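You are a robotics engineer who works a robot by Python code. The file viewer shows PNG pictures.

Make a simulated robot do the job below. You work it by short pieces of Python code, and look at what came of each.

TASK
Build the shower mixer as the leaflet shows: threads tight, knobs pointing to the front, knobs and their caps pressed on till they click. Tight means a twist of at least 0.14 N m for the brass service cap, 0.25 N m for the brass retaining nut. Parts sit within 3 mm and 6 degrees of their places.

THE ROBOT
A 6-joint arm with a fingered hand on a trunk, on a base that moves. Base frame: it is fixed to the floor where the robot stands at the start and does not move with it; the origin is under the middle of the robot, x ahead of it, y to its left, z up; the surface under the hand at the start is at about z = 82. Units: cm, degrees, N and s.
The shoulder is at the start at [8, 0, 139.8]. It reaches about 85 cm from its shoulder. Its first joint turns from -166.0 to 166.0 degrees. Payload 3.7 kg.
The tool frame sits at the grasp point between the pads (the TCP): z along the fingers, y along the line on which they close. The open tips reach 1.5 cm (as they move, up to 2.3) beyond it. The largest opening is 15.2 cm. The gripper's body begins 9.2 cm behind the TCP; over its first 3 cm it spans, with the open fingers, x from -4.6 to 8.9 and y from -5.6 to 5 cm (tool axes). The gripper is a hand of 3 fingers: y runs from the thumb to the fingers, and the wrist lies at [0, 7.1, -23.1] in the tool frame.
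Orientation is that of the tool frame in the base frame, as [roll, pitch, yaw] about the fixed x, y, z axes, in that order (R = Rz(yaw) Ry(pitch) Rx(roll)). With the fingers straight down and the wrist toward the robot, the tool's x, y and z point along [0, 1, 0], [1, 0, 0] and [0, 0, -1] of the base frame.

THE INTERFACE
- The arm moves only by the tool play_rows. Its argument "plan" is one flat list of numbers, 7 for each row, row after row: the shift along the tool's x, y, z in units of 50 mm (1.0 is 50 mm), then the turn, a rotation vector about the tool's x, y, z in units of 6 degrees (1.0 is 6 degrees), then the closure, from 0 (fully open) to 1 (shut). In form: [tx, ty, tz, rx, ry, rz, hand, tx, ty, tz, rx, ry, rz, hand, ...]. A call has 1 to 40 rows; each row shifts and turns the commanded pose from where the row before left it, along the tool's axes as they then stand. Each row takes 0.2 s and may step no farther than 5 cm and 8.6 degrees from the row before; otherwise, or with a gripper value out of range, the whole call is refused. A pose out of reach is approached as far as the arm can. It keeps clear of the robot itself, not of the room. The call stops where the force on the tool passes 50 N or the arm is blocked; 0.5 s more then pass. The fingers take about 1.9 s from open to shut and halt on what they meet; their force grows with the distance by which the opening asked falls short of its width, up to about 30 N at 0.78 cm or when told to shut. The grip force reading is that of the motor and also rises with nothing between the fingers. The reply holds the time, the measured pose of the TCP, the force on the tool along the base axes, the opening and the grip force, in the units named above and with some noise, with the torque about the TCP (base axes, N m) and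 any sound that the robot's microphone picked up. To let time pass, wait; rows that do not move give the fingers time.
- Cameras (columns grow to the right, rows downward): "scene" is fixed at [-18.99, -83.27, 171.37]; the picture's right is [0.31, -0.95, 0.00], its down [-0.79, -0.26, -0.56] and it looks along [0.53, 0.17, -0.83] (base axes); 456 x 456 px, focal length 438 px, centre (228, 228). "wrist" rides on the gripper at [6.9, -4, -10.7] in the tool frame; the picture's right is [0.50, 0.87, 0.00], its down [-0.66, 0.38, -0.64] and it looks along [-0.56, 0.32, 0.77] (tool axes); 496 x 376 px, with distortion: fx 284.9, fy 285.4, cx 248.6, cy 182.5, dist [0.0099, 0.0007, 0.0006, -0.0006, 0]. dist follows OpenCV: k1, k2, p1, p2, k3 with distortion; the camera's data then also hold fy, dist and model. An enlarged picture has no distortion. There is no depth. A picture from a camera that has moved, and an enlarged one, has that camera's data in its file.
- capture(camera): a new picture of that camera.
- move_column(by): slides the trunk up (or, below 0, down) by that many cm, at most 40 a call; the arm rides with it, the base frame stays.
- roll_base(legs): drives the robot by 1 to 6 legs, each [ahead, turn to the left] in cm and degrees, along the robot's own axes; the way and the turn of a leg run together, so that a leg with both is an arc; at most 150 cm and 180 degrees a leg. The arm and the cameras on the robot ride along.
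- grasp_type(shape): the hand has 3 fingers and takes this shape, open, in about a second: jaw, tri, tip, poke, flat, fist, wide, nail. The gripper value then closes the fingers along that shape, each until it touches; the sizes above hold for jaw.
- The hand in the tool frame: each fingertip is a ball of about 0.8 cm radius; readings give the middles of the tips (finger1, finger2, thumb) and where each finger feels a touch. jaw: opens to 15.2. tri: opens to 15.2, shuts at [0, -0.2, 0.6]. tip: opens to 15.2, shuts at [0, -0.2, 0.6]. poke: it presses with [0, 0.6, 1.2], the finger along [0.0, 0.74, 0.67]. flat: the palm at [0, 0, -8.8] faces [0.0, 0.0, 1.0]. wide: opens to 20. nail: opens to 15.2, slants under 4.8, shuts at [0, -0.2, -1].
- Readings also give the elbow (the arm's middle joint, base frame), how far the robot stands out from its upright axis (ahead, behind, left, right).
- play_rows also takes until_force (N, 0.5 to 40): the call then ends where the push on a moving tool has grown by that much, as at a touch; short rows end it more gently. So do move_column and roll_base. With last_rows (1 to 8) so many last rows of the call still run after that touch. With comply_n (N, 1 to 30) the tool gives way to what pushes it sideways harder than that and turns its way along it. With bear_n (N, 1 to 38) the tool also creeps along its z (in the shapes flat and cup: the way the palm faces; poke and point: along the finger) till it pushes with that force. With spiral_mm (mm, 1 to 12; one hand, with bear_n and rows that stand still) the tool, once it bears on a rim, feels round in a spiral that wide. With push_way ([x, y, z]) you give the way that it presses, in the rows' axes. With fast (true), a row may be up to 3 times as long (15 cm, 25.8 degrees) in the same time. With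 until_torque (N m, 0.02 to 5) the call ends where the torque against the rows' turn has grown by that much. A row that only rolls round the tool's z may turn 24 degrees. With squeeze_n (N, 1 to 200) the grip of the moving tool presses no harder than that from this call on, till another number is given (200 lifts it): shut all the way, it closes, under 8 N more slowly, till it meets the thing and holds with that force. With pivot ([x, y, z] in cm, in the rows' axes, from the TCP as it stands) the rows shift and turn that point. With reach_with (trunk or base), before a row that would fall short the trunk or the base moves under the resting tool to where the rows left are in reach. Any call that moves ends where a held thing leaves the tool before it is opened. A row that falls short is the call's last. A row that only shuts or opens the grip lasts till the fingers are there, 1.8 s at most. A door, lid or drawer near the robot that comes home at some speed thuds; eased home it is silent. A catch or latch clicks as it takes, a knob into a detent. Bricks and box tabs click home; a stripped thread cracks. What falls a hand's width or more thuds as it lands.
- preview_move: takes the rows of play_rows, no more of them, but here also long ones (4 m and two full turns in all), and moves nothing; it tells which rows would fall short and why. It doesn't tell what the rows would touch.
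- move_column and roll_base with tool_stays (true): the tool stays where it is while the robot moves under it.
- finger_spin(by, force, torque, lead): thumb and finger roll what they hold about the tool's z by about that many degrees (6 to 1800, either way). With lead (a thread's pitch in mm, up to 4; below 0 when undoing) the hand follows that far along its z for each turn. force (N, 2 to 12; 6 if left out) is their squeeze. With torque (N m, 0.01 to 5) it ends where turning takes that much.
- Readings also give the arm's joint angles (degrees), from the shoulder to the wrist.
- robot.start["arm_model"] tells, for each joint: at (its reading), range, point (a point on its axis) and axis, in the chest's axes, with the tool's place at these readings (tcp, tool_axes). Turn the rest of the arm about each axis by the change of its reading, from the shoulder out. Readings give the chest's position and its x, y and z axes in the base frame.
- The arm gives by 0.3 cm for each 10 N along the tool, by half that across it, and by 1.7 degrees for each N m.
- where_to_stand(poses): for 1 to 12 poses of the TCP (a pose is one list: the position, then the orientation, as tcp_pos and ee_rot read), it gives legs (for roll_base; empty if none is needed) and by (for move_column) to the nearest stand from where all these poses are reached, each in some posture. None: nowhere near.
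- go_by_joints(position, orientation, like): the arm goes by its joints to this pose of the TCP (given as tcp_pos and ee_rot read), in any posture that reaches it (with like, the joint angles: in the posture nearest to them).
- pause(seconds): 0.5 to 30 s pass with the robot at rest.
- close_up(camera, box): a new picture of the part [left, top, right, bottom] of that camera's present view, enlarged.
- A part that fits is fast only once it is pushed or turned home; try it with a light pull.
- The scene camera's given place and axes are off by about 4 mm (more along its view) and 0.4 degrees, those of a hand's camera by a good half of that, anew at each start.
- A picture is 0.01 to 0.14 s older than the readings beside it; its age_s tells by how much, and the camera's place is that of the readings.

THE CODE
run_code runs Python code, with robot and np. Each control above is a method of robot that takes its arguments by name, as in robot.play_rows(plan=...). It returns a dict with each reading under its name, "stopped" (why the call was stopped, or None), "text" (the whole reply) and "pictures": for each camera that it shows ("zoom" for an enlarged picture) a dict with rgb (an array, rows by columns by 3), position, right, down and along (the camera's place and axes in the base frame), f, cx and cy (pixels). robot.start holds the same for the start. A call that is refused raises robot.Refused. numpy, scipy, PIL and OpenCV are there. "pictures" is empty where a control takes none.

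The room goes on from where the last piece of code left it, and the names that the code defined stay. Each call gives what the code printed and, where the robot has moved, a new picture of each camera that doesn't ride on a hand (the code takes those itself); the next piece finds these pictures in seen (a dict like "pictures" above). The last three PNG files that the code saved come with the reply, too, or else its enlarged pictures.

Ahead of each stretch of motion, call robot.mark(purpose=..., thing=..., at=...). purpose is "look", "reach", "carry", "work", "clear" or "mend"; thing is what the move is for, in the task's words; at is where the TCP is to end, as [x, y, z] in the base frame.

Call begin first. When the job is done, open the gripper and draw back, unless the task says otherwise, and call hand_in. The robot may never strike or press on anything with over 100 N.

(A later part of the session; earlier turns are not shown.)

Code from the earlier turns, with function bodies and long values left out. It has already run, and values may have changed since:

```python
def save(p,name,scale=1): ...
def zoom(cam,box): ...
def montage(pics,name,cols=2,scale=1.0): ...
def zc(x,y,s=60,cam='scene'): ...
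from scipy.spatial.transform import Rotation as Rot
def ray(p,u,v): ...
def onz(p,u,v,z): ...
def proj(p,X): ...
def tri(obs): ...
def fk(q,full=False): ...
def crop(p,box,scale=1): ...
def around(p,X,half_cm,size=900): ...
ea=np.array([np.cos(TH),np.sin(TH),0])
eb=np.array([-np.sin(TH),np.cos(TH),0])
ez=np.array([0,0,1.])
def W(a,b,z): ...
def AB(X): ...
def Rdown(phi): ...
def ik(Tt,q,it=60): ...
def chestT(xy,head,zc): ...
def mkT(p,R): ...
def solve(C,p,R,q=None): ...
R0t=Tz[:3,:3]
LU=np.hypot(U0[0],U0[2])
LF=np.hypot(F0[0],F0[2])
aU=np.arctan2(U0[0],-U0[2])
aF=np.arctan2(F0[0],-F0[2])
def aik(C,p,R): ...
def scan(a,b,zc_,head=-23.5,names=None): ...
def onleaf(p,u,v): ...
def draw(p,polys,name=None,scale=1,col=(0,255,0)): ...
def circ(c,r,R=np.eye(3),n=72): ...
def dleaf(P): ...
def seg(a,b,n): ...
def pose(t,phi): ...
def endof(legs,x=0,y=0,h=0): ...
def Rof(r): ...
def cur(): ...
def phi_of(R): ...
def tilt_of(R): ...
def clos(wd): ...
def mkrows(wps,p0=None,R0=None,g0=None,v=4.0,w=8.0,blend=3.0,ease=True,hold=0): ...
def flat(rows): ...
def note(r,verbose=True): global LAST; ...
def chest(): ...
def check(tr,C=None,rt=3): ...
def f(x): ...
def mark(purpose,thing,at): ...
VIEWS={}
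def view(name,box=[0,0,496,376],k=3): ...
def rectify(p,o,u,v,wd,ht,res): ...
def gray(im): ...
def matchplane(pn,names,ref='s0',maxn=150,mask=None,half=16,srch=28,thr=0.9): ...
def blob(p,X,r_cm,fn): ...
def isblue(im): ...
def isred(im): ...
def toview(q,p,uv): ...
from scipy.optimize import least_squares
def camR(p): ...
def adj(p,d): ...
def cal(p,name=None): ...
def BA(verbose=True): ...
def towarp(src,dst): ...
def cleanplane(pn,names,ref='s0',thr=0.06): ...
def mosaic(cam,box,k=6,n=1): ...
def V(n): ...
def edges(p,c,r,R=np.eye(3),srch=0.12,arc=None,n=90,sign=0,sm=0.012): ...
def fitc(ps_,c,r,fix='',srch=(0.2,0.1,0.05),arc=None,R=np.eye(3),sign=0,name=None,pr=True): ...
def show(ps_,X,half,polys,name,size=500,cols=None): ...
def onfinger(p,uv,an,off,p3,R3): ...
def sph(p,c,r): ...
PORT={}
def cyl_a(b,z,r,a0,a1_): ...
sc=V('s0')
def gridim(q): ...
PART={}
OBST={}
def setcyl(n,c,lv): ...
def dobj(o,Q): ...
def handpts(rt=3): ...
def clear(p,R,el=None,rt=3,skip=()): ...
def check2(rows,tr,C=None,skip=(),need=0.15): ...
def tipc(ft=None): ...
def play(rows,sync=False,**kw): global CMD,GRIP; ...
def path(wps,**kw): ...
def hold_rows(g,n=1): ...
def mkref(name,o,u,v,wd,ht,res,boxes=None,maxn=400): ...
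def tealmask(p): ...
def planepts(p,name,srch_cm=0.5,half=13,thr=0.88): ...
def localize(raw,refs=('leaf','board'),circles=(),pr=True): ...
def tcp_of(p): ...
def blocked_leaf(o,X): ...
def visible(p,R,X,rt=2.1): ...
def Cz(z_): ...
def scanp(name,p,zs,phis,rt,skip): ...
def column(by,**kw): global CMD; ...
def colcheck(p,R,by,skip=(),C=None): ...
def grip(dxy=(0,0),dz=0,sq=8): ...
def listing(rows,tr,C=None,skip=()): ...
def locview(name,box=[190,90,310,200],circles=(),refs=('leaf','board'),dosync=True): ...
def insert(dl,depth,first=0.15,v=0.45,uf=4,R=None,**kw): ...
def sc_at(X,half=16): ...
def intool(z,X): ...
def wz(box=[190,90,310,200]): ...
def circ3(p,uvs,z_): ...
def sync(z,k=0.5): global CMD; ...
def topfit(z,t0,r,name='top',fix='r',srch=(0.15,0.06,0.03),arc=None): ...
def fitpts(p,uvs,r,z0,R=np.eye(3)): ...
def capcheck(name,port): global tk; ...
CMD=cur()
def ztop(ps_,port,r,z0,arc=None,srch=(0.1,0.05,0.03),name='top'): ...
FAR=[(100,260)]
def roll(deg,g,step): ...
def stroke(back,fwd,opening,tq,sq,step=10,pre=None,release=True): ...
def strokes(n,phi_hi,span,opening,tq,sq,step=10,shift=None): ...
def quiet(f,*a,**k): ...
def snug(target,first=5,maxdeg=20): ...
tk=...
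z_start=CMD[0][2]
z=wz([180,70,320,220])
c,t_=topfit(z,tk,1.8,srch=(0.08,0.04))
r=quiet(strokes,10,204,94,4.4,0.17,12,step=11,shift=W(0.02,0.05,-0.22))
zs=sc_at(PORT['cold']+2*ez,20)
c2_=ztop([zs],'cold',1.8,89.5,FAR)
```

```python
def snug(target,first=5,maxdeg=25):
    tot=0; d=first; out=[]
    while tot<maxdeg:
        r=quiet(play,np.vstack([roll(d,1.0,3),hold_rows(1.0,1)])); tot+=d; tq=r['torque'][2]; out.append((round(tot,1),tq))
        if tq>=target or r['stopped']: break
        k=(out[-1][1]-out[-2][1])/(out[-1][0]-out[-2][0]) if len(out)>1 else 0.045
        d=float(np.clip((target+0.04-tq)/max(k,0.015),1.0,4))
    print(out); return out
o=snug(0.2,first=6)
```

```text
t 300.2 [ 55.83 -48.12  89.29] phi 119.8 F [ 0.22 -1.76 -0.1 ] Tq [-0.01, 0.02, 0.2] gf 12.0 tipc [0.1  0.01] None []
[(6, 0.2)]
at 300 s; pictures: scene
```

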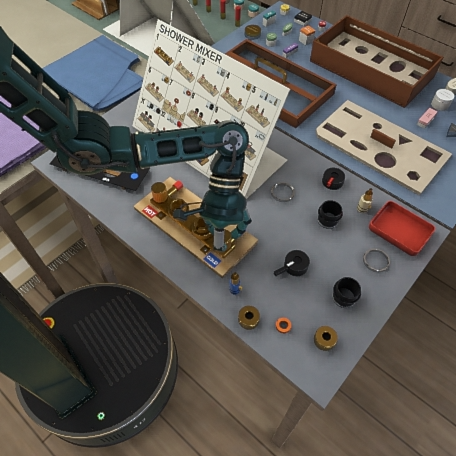

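```python
mark('clear','second brass service cap',CMD[0]+5*ez)
quiet(play,hold_rows(clos(4.4))); HELD=None
setcyl('coldvalve',PORT['cold'],[(2.75,1.85)])
z,f_=locview('c7',box=[180,70,320,220]); save(f_,'a.png',0.7)
Qb=around(sc,PART['blue']['c']+3.8*ez,3.2,900); Qc=around(sc,PART['cream']['c']+3.8*ez,4,900)
montage([Qb['rgb'][:900,:900],Qc['rgb'][:900,:900]],'b.png')
montage([around(V(n),PORT[k],2.6,500)['rgb'][:500,:500] for n in ('s0','v0') for k in ('L','R')],'c.png',4)
```

```text
t 302.1 [ 55.73 -48.13  89.17] phi 119.5 F [ 0.7  -0.35  0.2 ] Tq [-0.04, 0.02, 0.02] gf 0.1 tipc [0.   0.02] None []
loc d [ 0.08  -0.041 -0.07   0.046  0.036  0.042] sd [0.065 0.074 0.09  0.225 0.22  0.216] [(30, 0.001)]
    sync by [-0.11  0.04 -0.05] [-0.04  0.05  0.35]
at 302 s; pictures: scene, a.png, b.png, c.png
```

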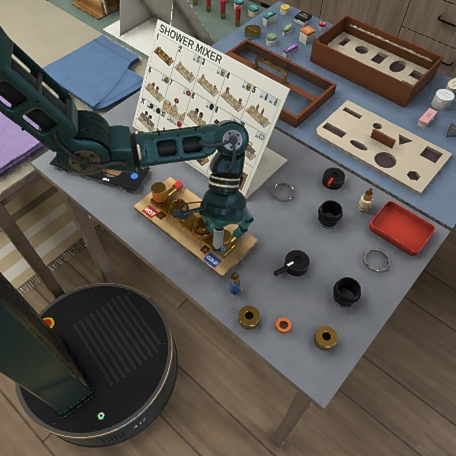

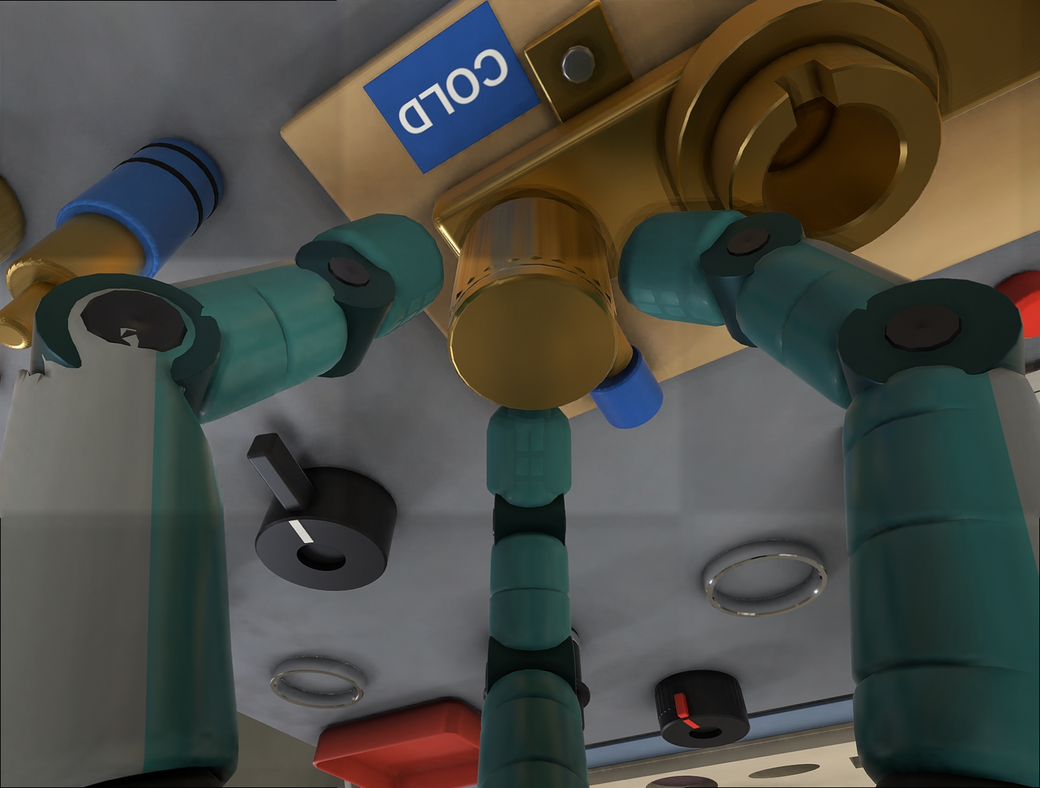

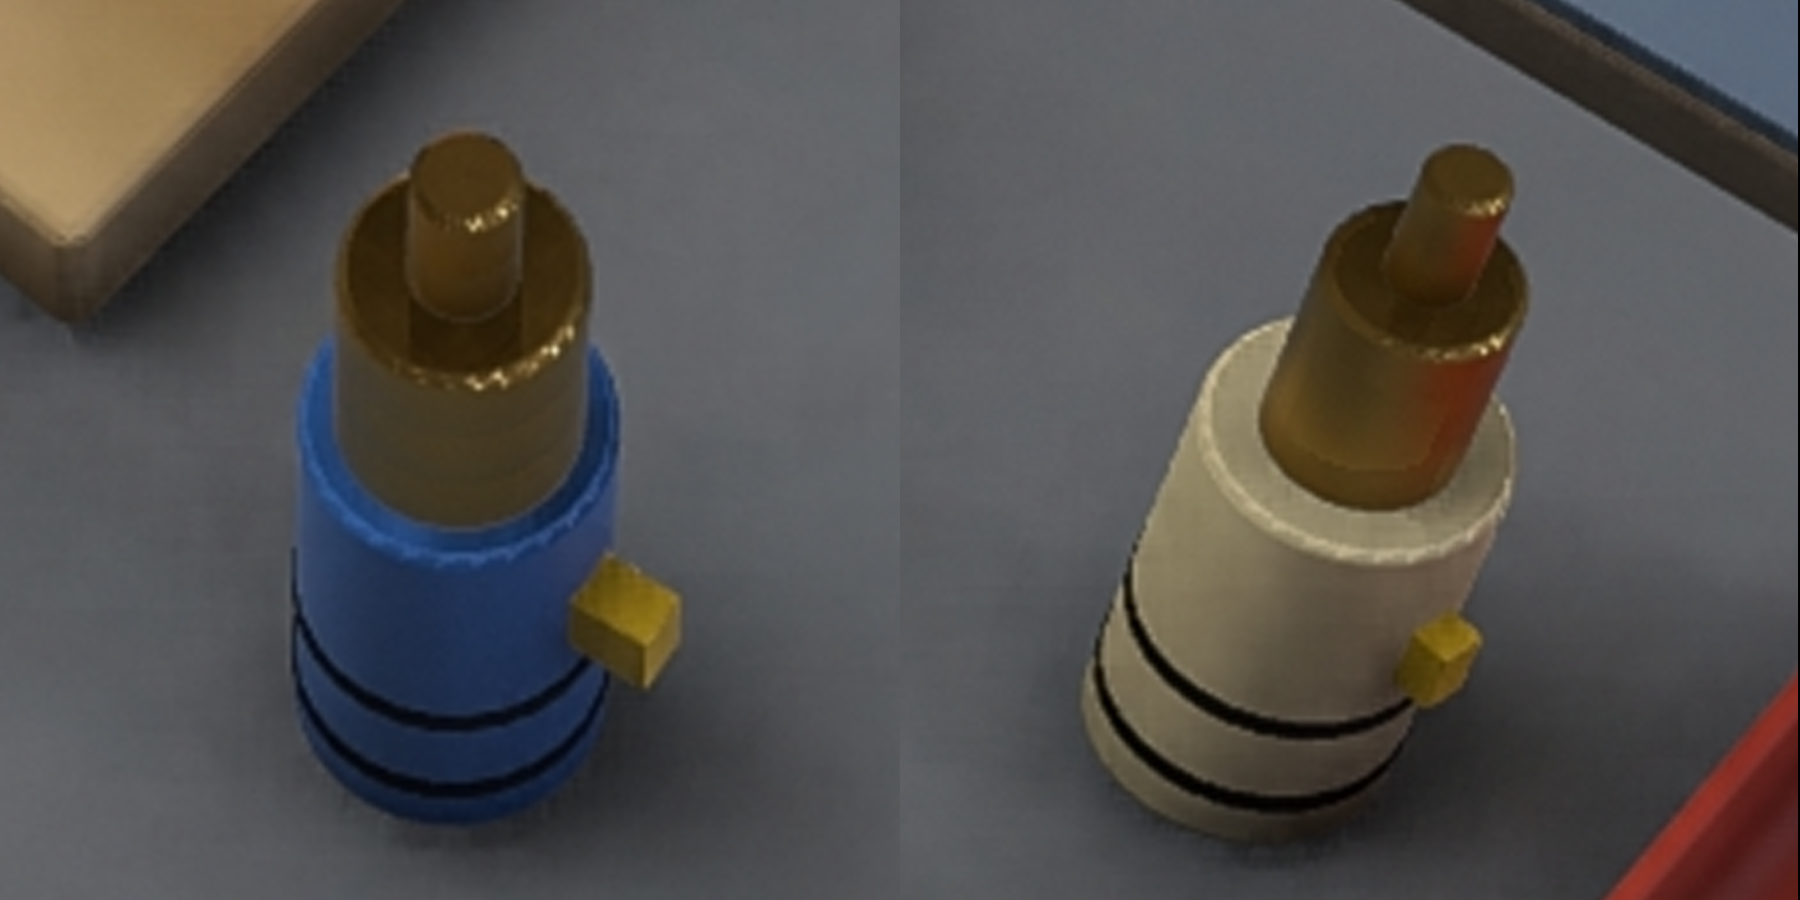

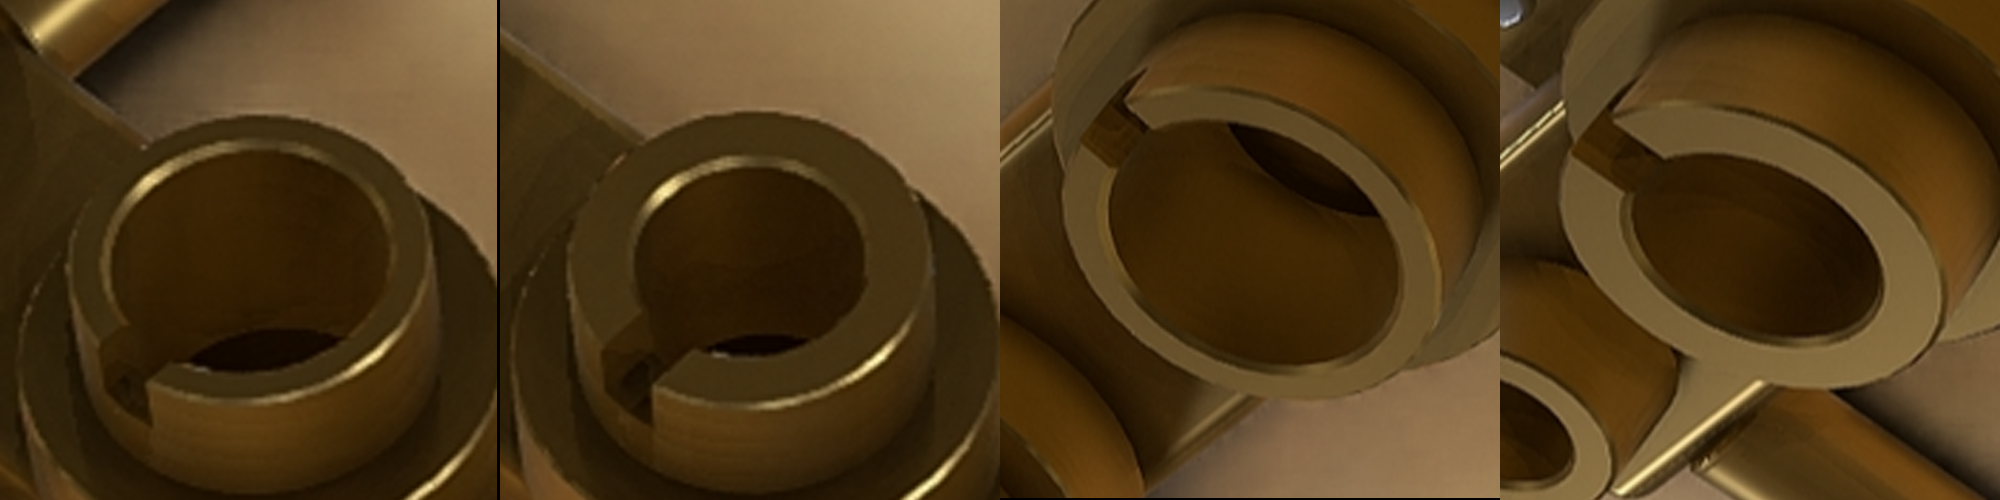

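```python
ZT=82.25
def fitrims(q,rs,c0,zs0):
    def res(x):
        out=[]
        for i,pts in enumerate(rs):
            z=ZT+0.08 if i==0 else x[2*i+1]; r=x[2] if i==0 else x[2*i+2]
            out+=[np.linalg.norm(onz(q,*uv,z)[:2]-x[:2])-r for uv in pts]
        return np.r_[out,(x[2]-x[4])*3]
    x=least_squares(res,np.r_[c0[:2],1.2,np.ravel(zs0)]).x; return x
def udir(th): return np.cos(np.radians(th))*ea+np.sin(np.radians(th))*eb
CART={}
for n,q,rs,lug,z0 in (('blue',Qb,[[(450,824),(297,715),(603,715),(360,795)],[(297,425),(620,410),(455,563),(340,510)],[(334,275),(592,280),(465,390),(370,195)],[(411,178),(524,182),(467,131),(467,229)]],[(645,644),(680,597),(648,688),(682,640)],85.2),
                   ('cream',Qc,[[(370,840),(182,700),(250,805),(470,800)],[(298,400),(616,455),(480,565),(345,500)],[(423,262),(629,295),(560,358),(490,203)],[(520,180),(615,188),(567,143),(572,218)]],[(545,665),(581,632),(529,708),(567,677)],85.2)):
    x=fitrims(q,rs,PART[n]['c'],[(86.3,1.2),(88.4,0.9),(89.9,0.39)]); c=np.r_[x[:2],ZT]
    print(n,AB(c),'r',x[2].round(3),'levels',(x[3::2]-ZT),x[4::2])
    def res(y):
        th,ro,w_,zt,zb=y; u=udir(th); v=udir(th+90)
        P=[c*[1,1,0]+ro*u+s_*w_/2*v+zz*ez for s_,zz in ((-1,zt),(1,zt),(-1,zb),(1,zb))]
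        return (proj(q,P)-np.array(lug)).ravel()
    sol=least_squares(res,[275,1.7,0.45,85.3,84.6]); y=sol.x; print('  lug angle %.1f r_out %.2f w %.2f top %.2f bottom %.2f'%(y[0],y[1],y[2],y[3]-ZT,y[4]-ZT),sol.fun.std())
    CART[n]=dict(c=c,th=y[0])
f7=f_
for k in ('L','R'):
    q=around(V('s0'),PORT[k],2.6,500); pts={'L':[(100,343),(128,324),(147,382),(187,362)],'R':[(102,347),(150,311),(153,387),(200,349)]}[k]
    print(k,[AB(onz(q,*uv,88.42)-PORT[k])[:2] for uv in pts])
    fl,_=fitc([V('s0'),V('v0')],np.r_[PORT[k][:2],85.3],PORT[k+'r'][1],fix='xyr',arc=[(140,220)],srch=(0.25,0.1),name=k+' floor')
```

```text
blue [ 49.88 -56.49  82.25] r 1.15 levels [4.31 6.44 7.82] [1.15 0.9  0.38]
  lug angle 277.1 r_out 1.79 w 0.45 top 3.08 bottom 2.39 1.9327176849660666
cream [ 88.77 -66.14  82.25] r 1.395 levels [4.24 6.45 7.81] [1.39 0.88 0.41]
  lug angle 263.2 r_out 1.68 w 0.53 top 2.76 bottom 2.13 1.694250390909638
L [array([-1.86,  0.35]), array([-1.49,  0.31]), array([-1.89, -0.37]), array([-1.43, -0.5 ])]
L floor [ 55.72 -33.54  85.24] r 1.455 med 0.019 n 39
R [array([-1.88,  0.37]), array([-1.23,  0.3 ]), array([-1.9 , -0.37]), array([-1.23, -0.41])]
R floor [ 55.72  -41.55   85.413] r 1.205 med 0.048 n 32
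at 302 s; pictures: none, as the robot has not moved
```

```python
def fastq(S,zc_,p,phis):
    """joint margins for straight-down poses; S shoulder (a,b); returns margin, q7, q4 arrays"""
    ph=np.radians(phis); wa=p[0]+7.1*np.cos(ph-np.pi/2)-S[0]; wb=p[1]+7.1*np.sin(ph-np.pi/2)-S[1]; wz_=p[2]+23.1-zc_
    r_=np.hypot(wa,wb); beta=np.arctan2(wb,wa); d=np.hypot(r_,wz_); c=(d*d-LU*LU-LF*LF)/(2*LU*LF); g=np.arccos(c.clip(-1,1)); q4=g-(aF-aU)
    q2=np.arctan2(r_,-wz_)-np.arctan2(LF*np.sin(g),LU+LF*np.cos(g))-aU
    Ra=Rot.from_euler('yz',np.c_[-q2-q4,beta]); Rt=Rot.from_euler('xz',np.c_[np.full(len(ph),np.pi),ph])
    e=-(Ra.inv()*Rt*Rot.from_matrix(R0t).inv()).as_euler('ZYZ',degrees=True); q4=np.degrees(q4)
    m=np.minimum.reduce([147-q4,q4-25,e[:,1]+115,172-np.abs(e[:,2])]); m[c>1]=-99
    return m,e[:,2],q4
PH=np.arange(0,360,1.)
def best_turn(S,pick,place,rot,zs=(147.5,140,133,126,120)):
    mp=np.full(360,-99.); q7=np.zeros(360); zb=np.zeros(360)
    for zc_ in zs:
        m,j,_=fastq(S,zc_,pick,PH); k=m>mp; mp[k]=m[k]; q7[k]=j[k]; zb[k]=zc_
    m1,j1,_=fastq(S,147.8,place,PH+rot); m2,_,_=fastq(S,147.8,(place[0],place[1],place[2]-3.3),PH+rot)
    m=np.minimum.reduce([mp,m1,m2]); m[np.abs(j1-q7)>175]=-99; i=m.argmax(); return m[i],PH[i],zb[i]
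Sn=AB(chest()[:3,3]+8*chest()[:3,0])[:2]; print(Sn,best_turn(Sn,(49.88,-56.49,88.1),(55.72,-41.55,94.5),-97))
for a in (20,24,28,32,36):
    s1='';s2=''
    for b in (-20,-26,-32,-38,-44,-50,-56,-62,-68):
        s1+=' %4.0f/%3.0f'%best_turn((a,b),(49.88,-56.49,88.1),(55.72,-41.55,94.5),-97)[:2]; s2+=' %4.0f/%3.0f'%best_turn((a,b),(88.77,-66.14,88.1),(55.72,-33.54,94.5),-83)[:2]
    print(a,'blue ',s1); print(a,'cream',s2)
```

```text
[ 30.35 -19.66] (np.float64(9.919290138272999), np.float64(340.0), np.float64(147.5))
20 blue      5/346    7/356    4/  2   -0/  8   -2/120   -3/132   -3/ 34   -1/ 42    3/284
20 cream   -99/  0  -99/  0  -99/  0  -99/  0  -99/  0  -99/  0  -99/  0  -99/  0  -99/  0
24 blue     -0/339    6/352   -0/357   -3/106   -4/118   -5/131   -5/144   -3/ 44   -1/289
24 cream   -99/  0  -99/  0  -99/  0  -99/  0  -99/  0   -9/256   -8/261   -4/263  -99/  0
28 blue      9/342    2/346   -3/352   -4/103   -5/116   -5/130   -6/144   -5/ 46   -2/ 55
28 cream   -99/  0  -99/  0  -99/  0  -11/245  -14/249  -14/255  -13/260   -8/266   -2/267
32 blue      7/337   -0/340   -4/ 87   -5/100   -5/114   -5/129   -6/145   -6/ 50   -3/ 59
32 cream   -99/  0  -99/  0  -10/238  -15/243  -18/248  -17/159   -9/154   -3/155    2/162
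36 blue      5/329   -2/333   -5/ 82   -5/ 95   -4/111   -4/128   -6/147   -7/ 55   -3/ 65
36 cream   -99/  0   -6/231  -12/237  -18/241  -13/137   -5/136   -2/128    0/151    3/158
at 302 s; pictures: none, as the robot has not moved
```

```python
cB=CART['blue']['c']; setcyl('blue',cB,[(4.3,1.15),(6.45,0.9),(7.8,0.4),(3.1,1.8)]); setcyl('cream',CART['cream']['c'],[(4.3,1.4),(6.45,0.9),(7.8,0.4),(3.1,1.9)])
OBST['table']=[('box',(41.8,99),(-86,11),ZT)]
for z_ in (94.6,91.9): print(z_,[(phi,round(aik(chest(),np.r_[PORT['R'][:2],z_],Rdown(phi))[1])) for phi in range(110,230,10)])
print([(phi,round(aik(chest(),cB+5.85*ez,Rdown(phi))[1]),clear(cB+5.85*ez,Rdown(phi),None,2.3,('blue',))) for phi in range(160,200,10)])
R=Rdown(183); pp=np.r_[cB[:2],91.8]
rows,tr=path([(CMD[0]+3.6*ez,None,None),(pp+W(0.6,1,1),Rdown(176),clos(2.8)),(pp,R,None)],v=3.5,blend=1.5)
mark('reach','blue cartridge',cB+5.85*ez)
if check2(rows,tr,skip=('cold','coldvalve'),need=0.4):
    play(rows)
    z,f_=locview('b1',box=[170,40,330,200])
    c,r_=fitc([z],cB+6.4*ez,0.9,fix='zr',name='blue shoulder',srch=(0.15,0.06,0.04))
    draw(z,[circ(c,0.9),circ(c-2.15*ez,1.15),circ(c+1.37*ez,0.39),circ(c-6.3*ez,1.15)],'a.png',0.7)
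```

```text
94.6 [(110, -10), (120, -5), (130, 1), (140, 6), (150, 12), (160, 18), (170, 24), (180, 30), (190, 35), (200, 28), (210, 16), (220, 4)]
91.9 [(110, -5), (120, 0), (130, 5), (140, 10), (150, 16), (160, 22), (170, 29), (180, 35), (190, 40), (200, 30), (210, 18), (220, 5)]
[(160, 47, (3.33, 'thtip-nut1')), (170, 44, (3.42, 'thtip-nut1')), (180, 32, (3.56, 'f2-coldvalve')), (190, 19, (3.07, 'f2-coldvalve'))]
  rows 11 joint margin (6.2, array([  28.,   17.,    0.,   80.,  -40., -109.,  -78.])) clear (0.98, 'f1tip-R') elbow z 114 | every row is in reach
t 304.8 tcp(ab) [ 49.89 -56.57  91.88] phi 183.0 tilt [-0.02  0.3 ] F(ab) [0.18 0.84 0.4 ] Tq [-0.02, -0.01, -0.03] w 2.85 gf 0.1 stop: None
    fingertips: [[2.0, 1.16, 0.64], [-1.99, 1.07, 0.57], [0.02, -2.3, 0.68]] | joint angles: [46.9, 9.7, 0.0, 89.5, -20.3, -64.7, -147.4] | joints allow a turn about the tool's z of: [100.0, -10.0]
    meas-cmd [ 0.02 -0.08  0.08] [ 0.28 -0.11  0.  ]
loc d [-0.07  -0.157 -0.017 -0.196  0.066 -0.043] sd [0.027 0.035 0.046 0.067 0.045 0.034] [(114, 0.004), (10, 0.006)]
    sync by [-0.05 -0.2   0.09] [ 0.2  -0.34  0.16]
blue shoulder [ 49.88  -56.493  88.65 ] r 0.900 med 0.005 n 69
at 305 s; pictures: scene, a.png
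```

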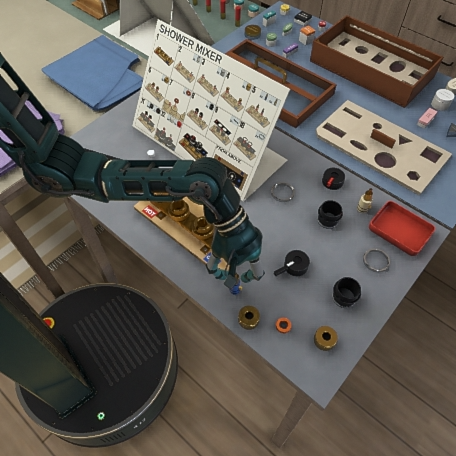

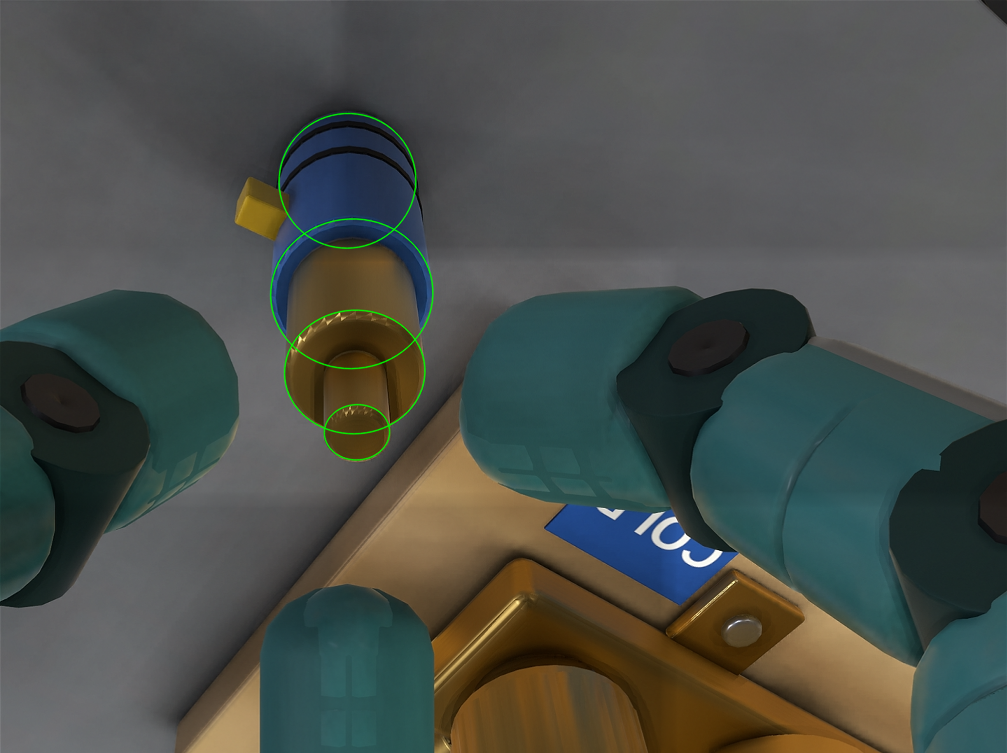

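```python
cB=np.r_[c[:2],ZT]; pg=cB+5.95*ez
rows,tr=path([(pg+2.6*ez,Rdown(183),None),(pg,None,None)],v=1.6,blend=0.5)
play(rows)
def cartfit(z,t0,rb,draw_to=None,name=''):
    """t0: shoulder centre in the tool frame. returns shoulder, stem top, foot"""
    p,R=tcp_of(z); c0=p+R@np.array(t0,float)
    cs_,_=fitc([z],c0,0.9,fix='zr',srch=(0.12,0.05,0.03),name='shoulder')
    ct,_=fitc([z],cs_+1.37*ez,0.39,fix='zr',srch=(0.08,0.04),name='stem')
    cf_,_=fitc([z],cs_-6.3*ez,rb,fix='zr',arc=[(-50,50)],srch=(0.15,0.06,0.04),name='foot')
    print('    in tool',intool(z,ct),intool(z,cs_),intool(z,cf_))
    if draw_to: draw(z,[circ(cs_,0.9),circ(ct,0.39),circ(cf_,rb)],draw_to,0.7)
    return cs_,ct,cf_
zg=view('b2',[190,60,310,220],k=6); z=cal(zg); cs_,ct,cf_=cartfit(z,[0,0,-0.45],1.15,'a.png')
t_=intool(z,cs_)
if np.linalg.norm(t_[:2])<0.3:
    grip(t_[:2]*0.7,sq=12)
    zg=view('b3',[190,60,310,220],k=6); z=cal(zg); cs_,ct,cf_=cartfit(z,[0,0,-0.45],1.15,'b.png')
```

```text
t 306.0 tcp(ab) [ 49.94 -56.17  88.15] phi 182.9 tilt [0.08 0.3 ] F(ab) [-0.04  0.09  0.1 ] Tq [0.0, -0.01, -0.02] w 2.85 gf 0.0 stop: None
    fingertips: [[2.0, 1.16, 0.64], [-1.99, 1.07, 0.57], [0.02, -2.3, 0.68]] | joint angles: [46.6, 9.6, 0.0, 81.5, -22.2, -57.3, -143.7] | joints allow a turn about the tool's z of: [330.0, -20.0]
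    meas-cmd [ 0.06  0.32 -0.05] [ 0.25 -0.2  -0.1 ]
shoulder [ 49.874 -56.314  88.586] r 0.900 med 0.004 n 76
stem [ 49.902 -56.273  89.956] r 0.390 med 0.007 n 79
foot [ 49.96  -56.255  82.286] r 1.150 med 0.005 n 25
    in tool [-0.1  -0.02 -1.82] [-0.06 -0.06 -0.45] [-0.15 -0.04  5.85]
t 307.2 tcp(ab) [ 50.11 -56.26  88.08] phi 182.9 tilt [0.09 0.2 ] F(ab) [-0.09 -0.8   0.2 ] Tq [-0.02, -0.01, 0.02] w 1.55 gf 4.9 stop: None
    fingertips: [[1.54, 0.91, 0.58], [-1.11, 0.62, 0.8], [-0.02, -1.73, 0.61]] | touch: [-, [-0.42, 0.33, 0.68], -] | joint angles: [46.4, 9.7, 0.0, 81.3, -22.3, -57.3, -143.5] | joints allow a turn about the tool's z of: [330.0, -20.0]
    meas-cmd [ 0.18  0.27 -0.12] [ 0.15 -0.16 -0.1 ]
    tips (array([ 0.31, -0.15,  0.66]), np.float64(1.6180901319823195))
shoulder [ 49.959 -56.309  88.691] r 0.900 med 0.008 n 66
stem [ 49.868 -56.262  90.061] r 0.390 med 0.003 n 75
foot [ 50.025 -56.289  82.391] r 1.150 med 0.006 n 25
    in tool [ 0.17  0.08 -1.82] [ 0.08  0.03 -0.45] [0.03 0.03 5.85]
at 307 s; pictures: scene, a.png, b.png
```

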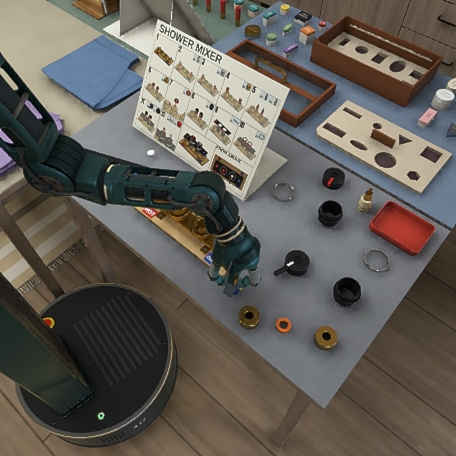

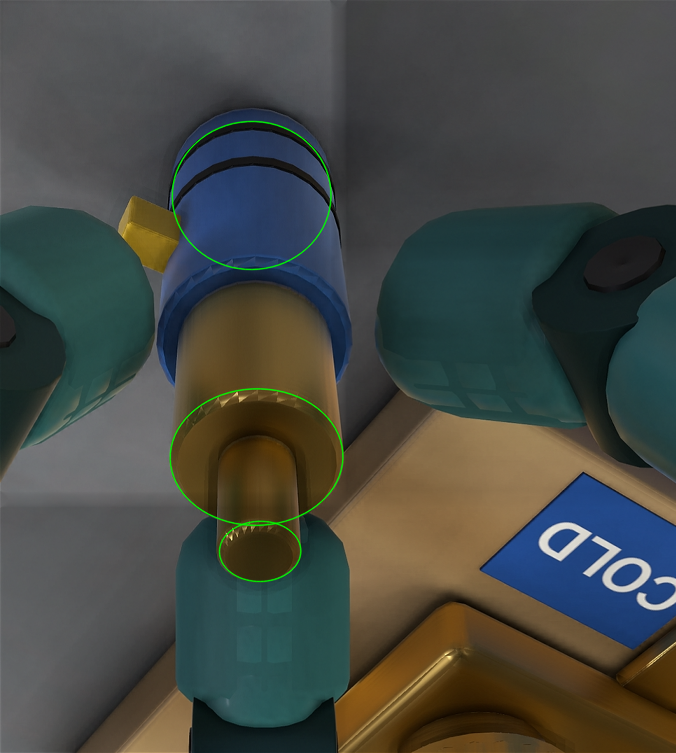

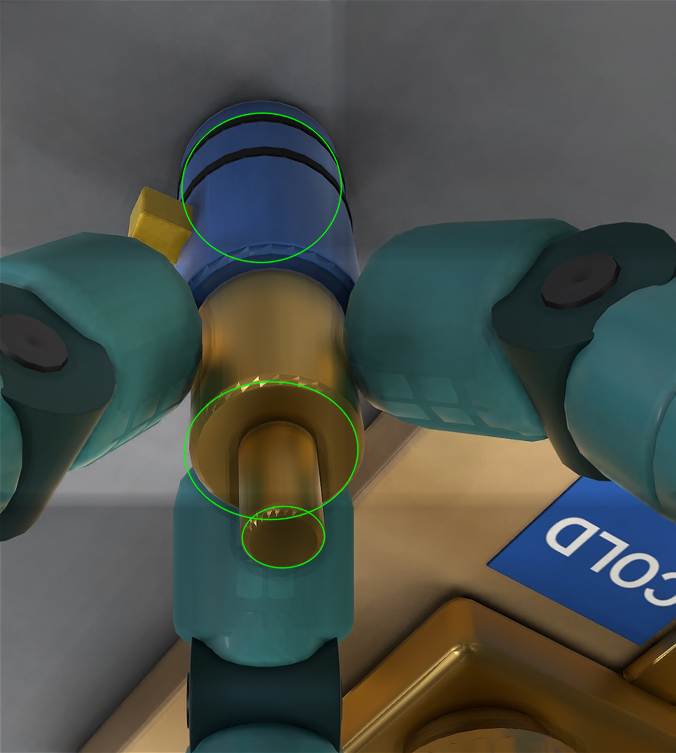

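```python
play(hold_rows(1.0,2)); print(tipc())
zg=view('b4',[190,60,310,220],k=6); z=cal(zg); save(z,'b.png',1)
```

```text
t 307.8 tcp(ab) [ 50.09 -56.25  88.04] phi 182.9 tilt [0.09 0.2 ] F(ab) [-0.81 -0.9  -1.  ] Tq [0.0, -0.02, 0.02] w 1.52 gf 8.5 stop: None
    mean force: [-0.21, -0.14, -0.18] | fingertips: [[1.47, 0.95, 0.6], [-0.97, 0.41, 0.43], [0.04, -1.49, 0.49]] | touch: [[1.03, 0.48, 0.58], [-0.34, 0.28, 0.42], [0.24, -1.0, 0.64]] | joint angles: [46.4, 9.7, 0.0, 81.2, -22.3, -57.2, -143.5] | joints allow a turn about the tool's z of: [330.0, -20.0]
    meas-cmd [ 0.17  0.28 -0.16] [ 0.15 -0.16 -0.1 ]
(array([ 0.42, -0.07,  0.51]), np.float64(1.4675588276124214))
at 308 s; pictures: scene, b.png
```

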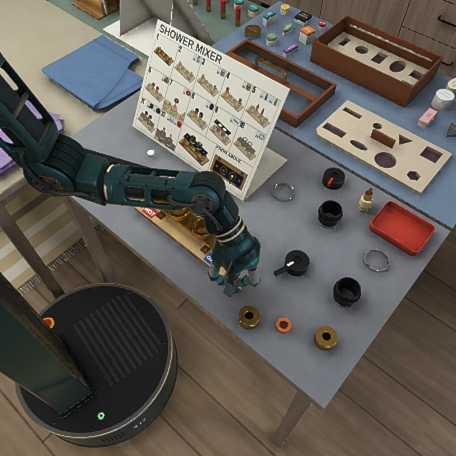

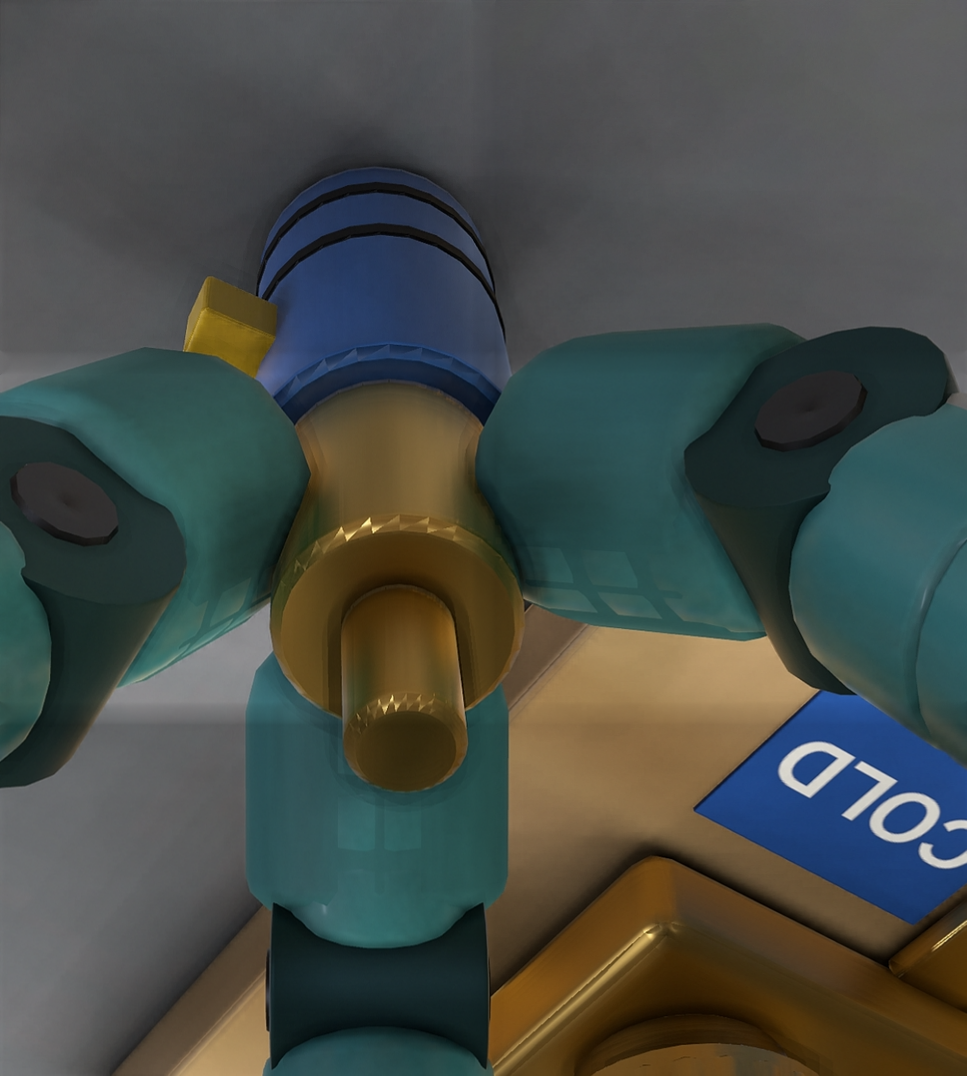

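```python
def axR(t):  # rotation that takes +z to the direction (tx,ty,1)
    n=np.array([t[0],t[1],1.]); n/=np.linalg.norm(n); ax=np.cross(ez,n); s_=np.linalg.norm(ax)
    return np.eye(3) if s_<1e-9 else Rot.from_rotvec(ax/s_*np.arcsin(s_)).as_matrix()
def revfit(ps_,model,c,tilt=(0,0),free='xy',href=0,srch=(0.15,0.07,0.04),pr=True,freeh=False,mask=True):
    """model: list of (h,r,arc,sign); c: point of the axis at height href"""
    x=np.r_[c,tilt,[m[0] for m in model]].astype(float); idx=[i for i,ch in enumerate('xyzuv') if ch in free]+([5+i for i in range(len(model)) if freeh is True or (freeh and i in freeh)])
    for s_ in srch:
        R=axR(x[3:5]); E=[]
        for p in ps_:
            for i,(h,r,arc,sg) in enumerate(model):
                t,uv,nr,k=edges(p,x[:3]+R[:,2]*(x[5+i]-href),r,R,s_,arc,n=160,sign=sg); E.append((p,i,t,uv,nr,k))
        def res(y,split=False):
            z=x.copy(); z[idx]=y; R=axR(z[3:5]); out=[]
            for p,i,t,uv,nr,k in E:
                r=model[i][1]; out.append(((proj(p,z[:3]+R[:,2]*(z[5+i]-href)+np.c_[r*np.cos(t),r*np.sin(t),0*t]@R.T)-uv)*nr).sum(1)/k if len(t) else np.zeros(0))
            return out if split else np.concatenate(out)
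        sol=least_squares(res,x[idx],loss='cauchy',f_scale=s_/5); x[idx]=sol.x
    R=axR(x[3:5]); polys=[circ(x[:3]+R[:,2]*(x[5+i]-href),m[1],R) for i,m in enumerate(model)]
    if pr:
        with np.printoptions(precision=3): print('axis',AB(x[:3]),'lean(ab deg)',np.degrees(AB(np.r_[x[3:5],0])[:2]).round(2),'h',x[5:] if freeh else '',[(len(o),round(float(np.median(o)),3)) for o in res(sol.x,True) if len(o)])
    return x[:3],x[3:5],[(x[5+i],*m[1:]) for i,m in enumerate(model)],polys
z2=cal(VIEWS['b2']); p2,R2=tcp_of(z2)
MB=[(0.1,1.15,[(-55,55)],-1),(1.55,1.17,[(-55,55)],-1),(1.35,1.17,[(-55,55)],1),(4.2,1.15,[(-35,35)],0),(6.36,0.9,[(65,140),(220,295)],0),(7.75,0.4,[(70,290)],0)]
c0=p2+R2@np.array([-0.02,-0.08,-0.45])
cA,tA,MB2,polys=revfit([z2],MB,c0,free='xy',href=6.36,freeh=[0,1,2,3,5],srch=(0.12,0.06,0.03))
print(intool(z2,cA)); draw(crop(z2,[150,100,620,900],1.4),polys,'a.png')
```

```text
axis [ 49.866 -56.318  88.586] lean(ab deg) [0. 0.] h [-0.133  1.796  1.507  4.136  6.36   7.78 ] [(48, -0.0), (48, 0.0), (48, -0.0), (31, 0.0), (66, -0.003), (97, -0.001)]
[-0.06 -0.07 -0.45]
at 308 s; pictures: a.png
```

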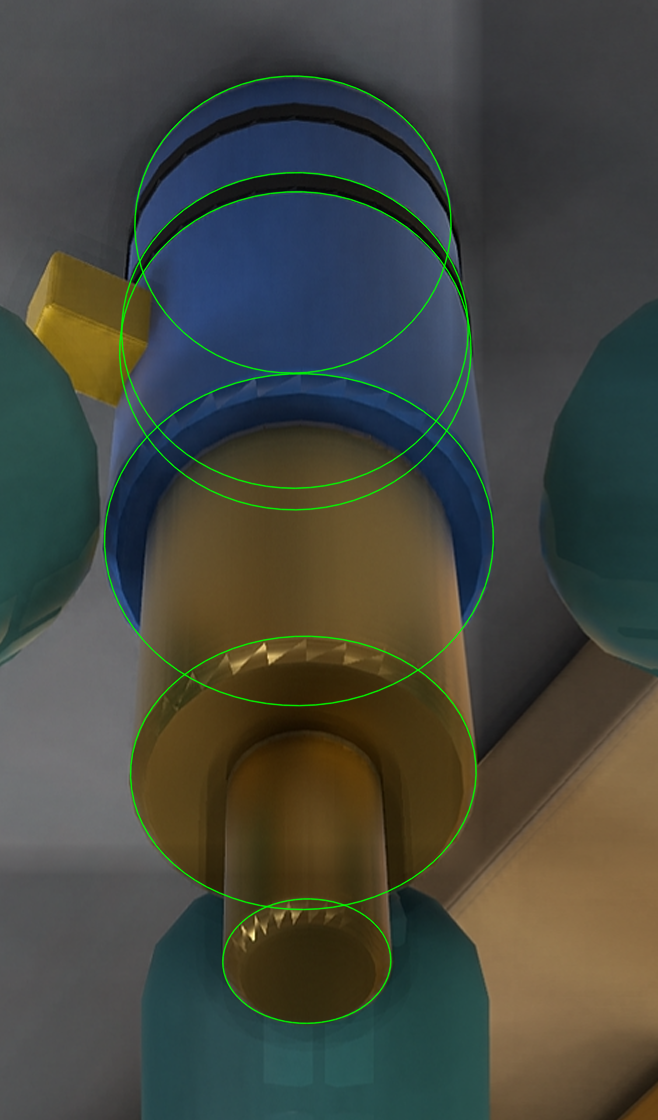

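```python
z=cal(VIEWS['b4']); p,R=tcp_of(z)
def leanfit(z,M,t0,lean_tool,href,name=None,srch=(0.12,0.06,0.03),box=None):
    p,R=tcp_of(z); n=R@np.array([lean_tool[0],lean_tool[1],-1.]); c,t,_,polys=revfit([z],M,p+R@np.array(t0,float),n[:2]/n[2],free='xyuv',href=href,srch=srch)
    n=R.T@np.r_[t,1]; lt=n[:2]/-n[2]; ti=intool(z,c); print('    in tool',ti,'lean in tool (deg)',np.degrees(lt))
    if name: draw(z if box is None else crop(z,box,1.2),polys,name)
    return c,t,ti,lt
c,t,tB,lB=leanfit(z,MB2,[0.3,-0.05,-0.45],[0.04,0.01],6.36,'a.png',box=[100,100,700,900])
```

```text
axis [ 49.722 -56.358  88.65 ] lean(ab deg) [-3.6  -1.25] h  [(18, 0.009), (27, 0.001), (27, 0.001), (31, -0.009), (65, -0.009), (97, -0.005)]
    in tool [ 0.3  -0.03 -0.45] lean in tool (deg) [ 3.6 -0.9]
at 308 s; pictures: a.png
```

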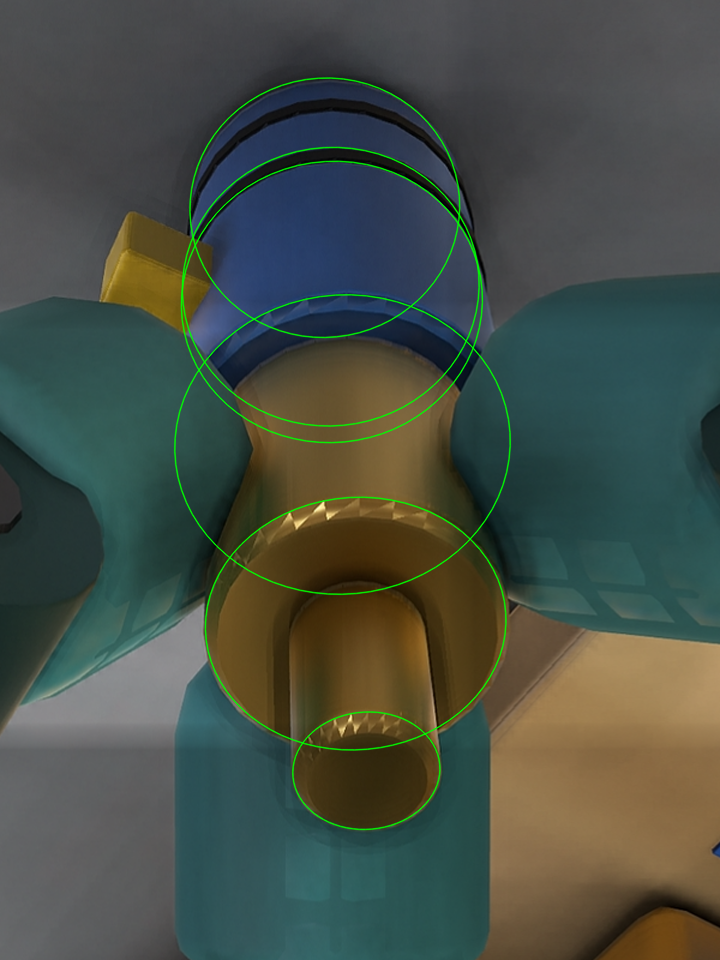

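```python
HP=None
_hp=handpts
def handpts(rt=3):
    P,Rr,Nm=_hp(rt)
    if HP is not None: P=np.vstack([P,HP[0]]); Rr=np.r_[Rr,HP[1]]; Nm=Nm+['held']*len(HP[1])
    return P,Rr,Nm
def ringpts(c,r,zs,n=12,rr=0.15):
    t=np.linspace(0,2*np.pi,n,endpoint=False); P=np.array([[c[0]+(r-rr)*np.cos(a),c[1]+(r-rr)*np.sin(a),z_-rr] for z_ in zs for a in t]); return P,np.full(len(P),rr)
def Rupright(phi,lt):
    n=np.array([lt[0],lt[1],-1.]); n/=np.linalg.norm(n); ax=np.cross(n,[0,0,-1.]); s_=np.linalg.norm(ax)
    return Rdown(phi)@(np.eye(3) if s_<1e-9 else Rot.from_rotvec(ax/s_*np.arcsin(s_)).as_matrix())
HELD=1.55; del OBST['blue']; HP=ringpts((-0.1,0.07),1.8,(6.0,3.5))
Rc=Rupright(152,lB); ph=np.r_[PORT['R'][:2],88.45+0.7+6.45]-Rc@tB
wps=[(CMD[0]+4*ez,None,None),(W(50.5,-50,95),Rdown(173),None),(ph+W(-1.5,-0.5,0.9),Rc,None),(ph,Rc,None)]
rows,tr=path(wps,v=3.5,blend=2,hold=1); listing(rows,tr)
mark('carry','blue cartridge',ph-3.8*ez)
if check2(rows[1:],tr[1:],need=0.5):
    play(rows)
    z,f_=locview('b5',box=[170,50,330,220])
    c,t,tB,lB=leanfit(z,MB2,tB,lB,6.36); foot=c-np.r_[t,1]*6.3; print('foot',AB(foot),tipc())
    draw(z,[circ(PORT['R']-0.06*ez,1.89),circ(PORT['R'],1.29),circ(PORT['R']-1.5*ez,2.65)]+revfit([z],MB2,c,t,free='xyuv',href=6.36,srch=(0.03,),pr=False)[3],'c.png',0.8)
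```

```text
[ 49.93 -56.53  89.29] 183 m 27 [  84.  -59. -145.] (1.04, 'held-table')
[ 49.97 -56.04  92.05] 183 m 26 [  91.  -65. -146.] (2.87, 'held-board')
[ 50.22 -53.18  93.64] 178 m 32 [  98.  -73. -140.] (3.77, 'held-bar')
[ 50.67 -50.03  94.86] 173 m 35 [ 104.  -80. -133.] (1.62, 'held-coldvalve')
[ 51.99 -47.07  95.39] 165 m 26 [ 104.  -89. -122.] (0.21, 'held-coldvalve')
[ 53.47 -44.14  95.77] 157 m 16 [ 103.  -99. -112.] (1.03, 'held-coldvalve')
[ 55.08 -41.96  95.67] 152 m 10 [ 100. -105. -105.] (1.12, 'held-R')
[ 55.97 -41.66  95.13] 152 m 10 [  98. -105. -103.] (0.58, 'held-R')
  rows 7 joint margin (9.8, array([  19.,    7.,    0.,  100.,  -43., -105., -105.])) clear (0.21, 'held-coldvalve') elbow z 114 | every row is in reach
at 308 s; pictures: scene
```

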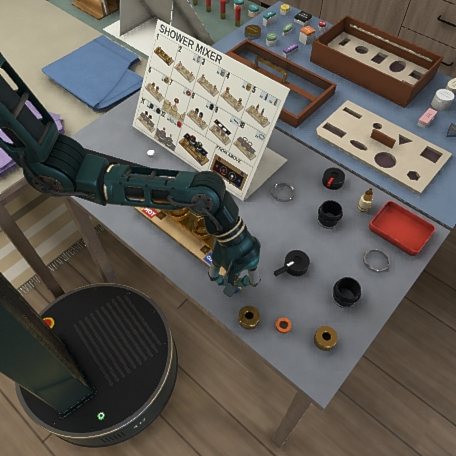

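```python
wps=[(CMD[0]+4.5*ez,None,None),(W(50.2,-48,96),Rdown(172),None),(ph+W(-1.5,-0.2,1.0),Rc,None),(ph,Rc,None)]
rows,tr=path(wps,v=3.5,blend=2,hold=1)
if check2(rows[1:],tr[1:],need=0.5):
    play(rows)
    z,f_=locview('b5',box=[170,50,330,220])
    c,t,tB,lB=leanfit(z,MB2,tB,lB,6.36); foot=c-np.r_[t,1]*6.3; print('foot',AB(foot),tipc())
    draw(z,[circ(PORT['R']-0.06*ez,1.89),circ(PORT['R'],1.29),circ(PORT['R']-1.5*ez,2.65)]+revfit([z],MB2,c,t,free='xyuv',href=6.36,srch=(0.03,),pr=False)[3],'c.png',0.8)
```

```text
rows 8 joint margin (9.6, array([  18.,    7.,    0.,  101.,  -43., -105., -105.])) clear (0.58, 'held-R') elbow z 113 | every row is in reach
t 310.3 tcp(ab) [ 56.07 -41.41  95.01] phi 152.1 tilt [-3.42  0.79] F(ab) [-0.64 -0.28  0.  ] Tq [-0.01, 0.0, 0.02] w 1.48 gf 12.6 stop: None
    fingertips: [[1.52, 0.76, 0.64], [-0.97, 0.41, 0.43], [0.04, -1.49, 0.49]] | touch: [[1.02, 0.51, 0.46], [-0.28, 0.29, 0.5], [0.22, -0.96, 0.59]] | joint angles: [17.1, 7.9, 0.0, 98.2, -42.6, -104.9, -102.8] | joints allow a turn about the tool's z of: [10.0, -70.0]
    meas-cmd [ 0.1   0.25 -0.12] [-0.15 -0.12  0.13]
loc d [-0.106 -0.142 -0.031 -0.329  0.054  0.079] sd [0.022 0.02  0.009 0.035 0.048 0.019] [(142, 0.005), (62, 0.007)]
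    sync by [-0.08  0.2  -0.11] [-0.22 -0.4   0.03]
axis [ 55.653 -41.347  95.492] lean(ab deg) [-0.57 -0.57] h  [(48, 0.003), (48, 0.001), (48, -0.004), (31, -0.014), (66, -0.013), (97, -0.006)]
    in tool [ 0.29 -0.02 -0.45] lean in tool (deg) [ 3.41 -1.5 ]
foot [ 55.72 -41.28  89.19] (array([ 0.37, -0.1 ,  0.52]), np.float64(1.4329156845313529))
at 310 s; pictures: scene, c.png
```

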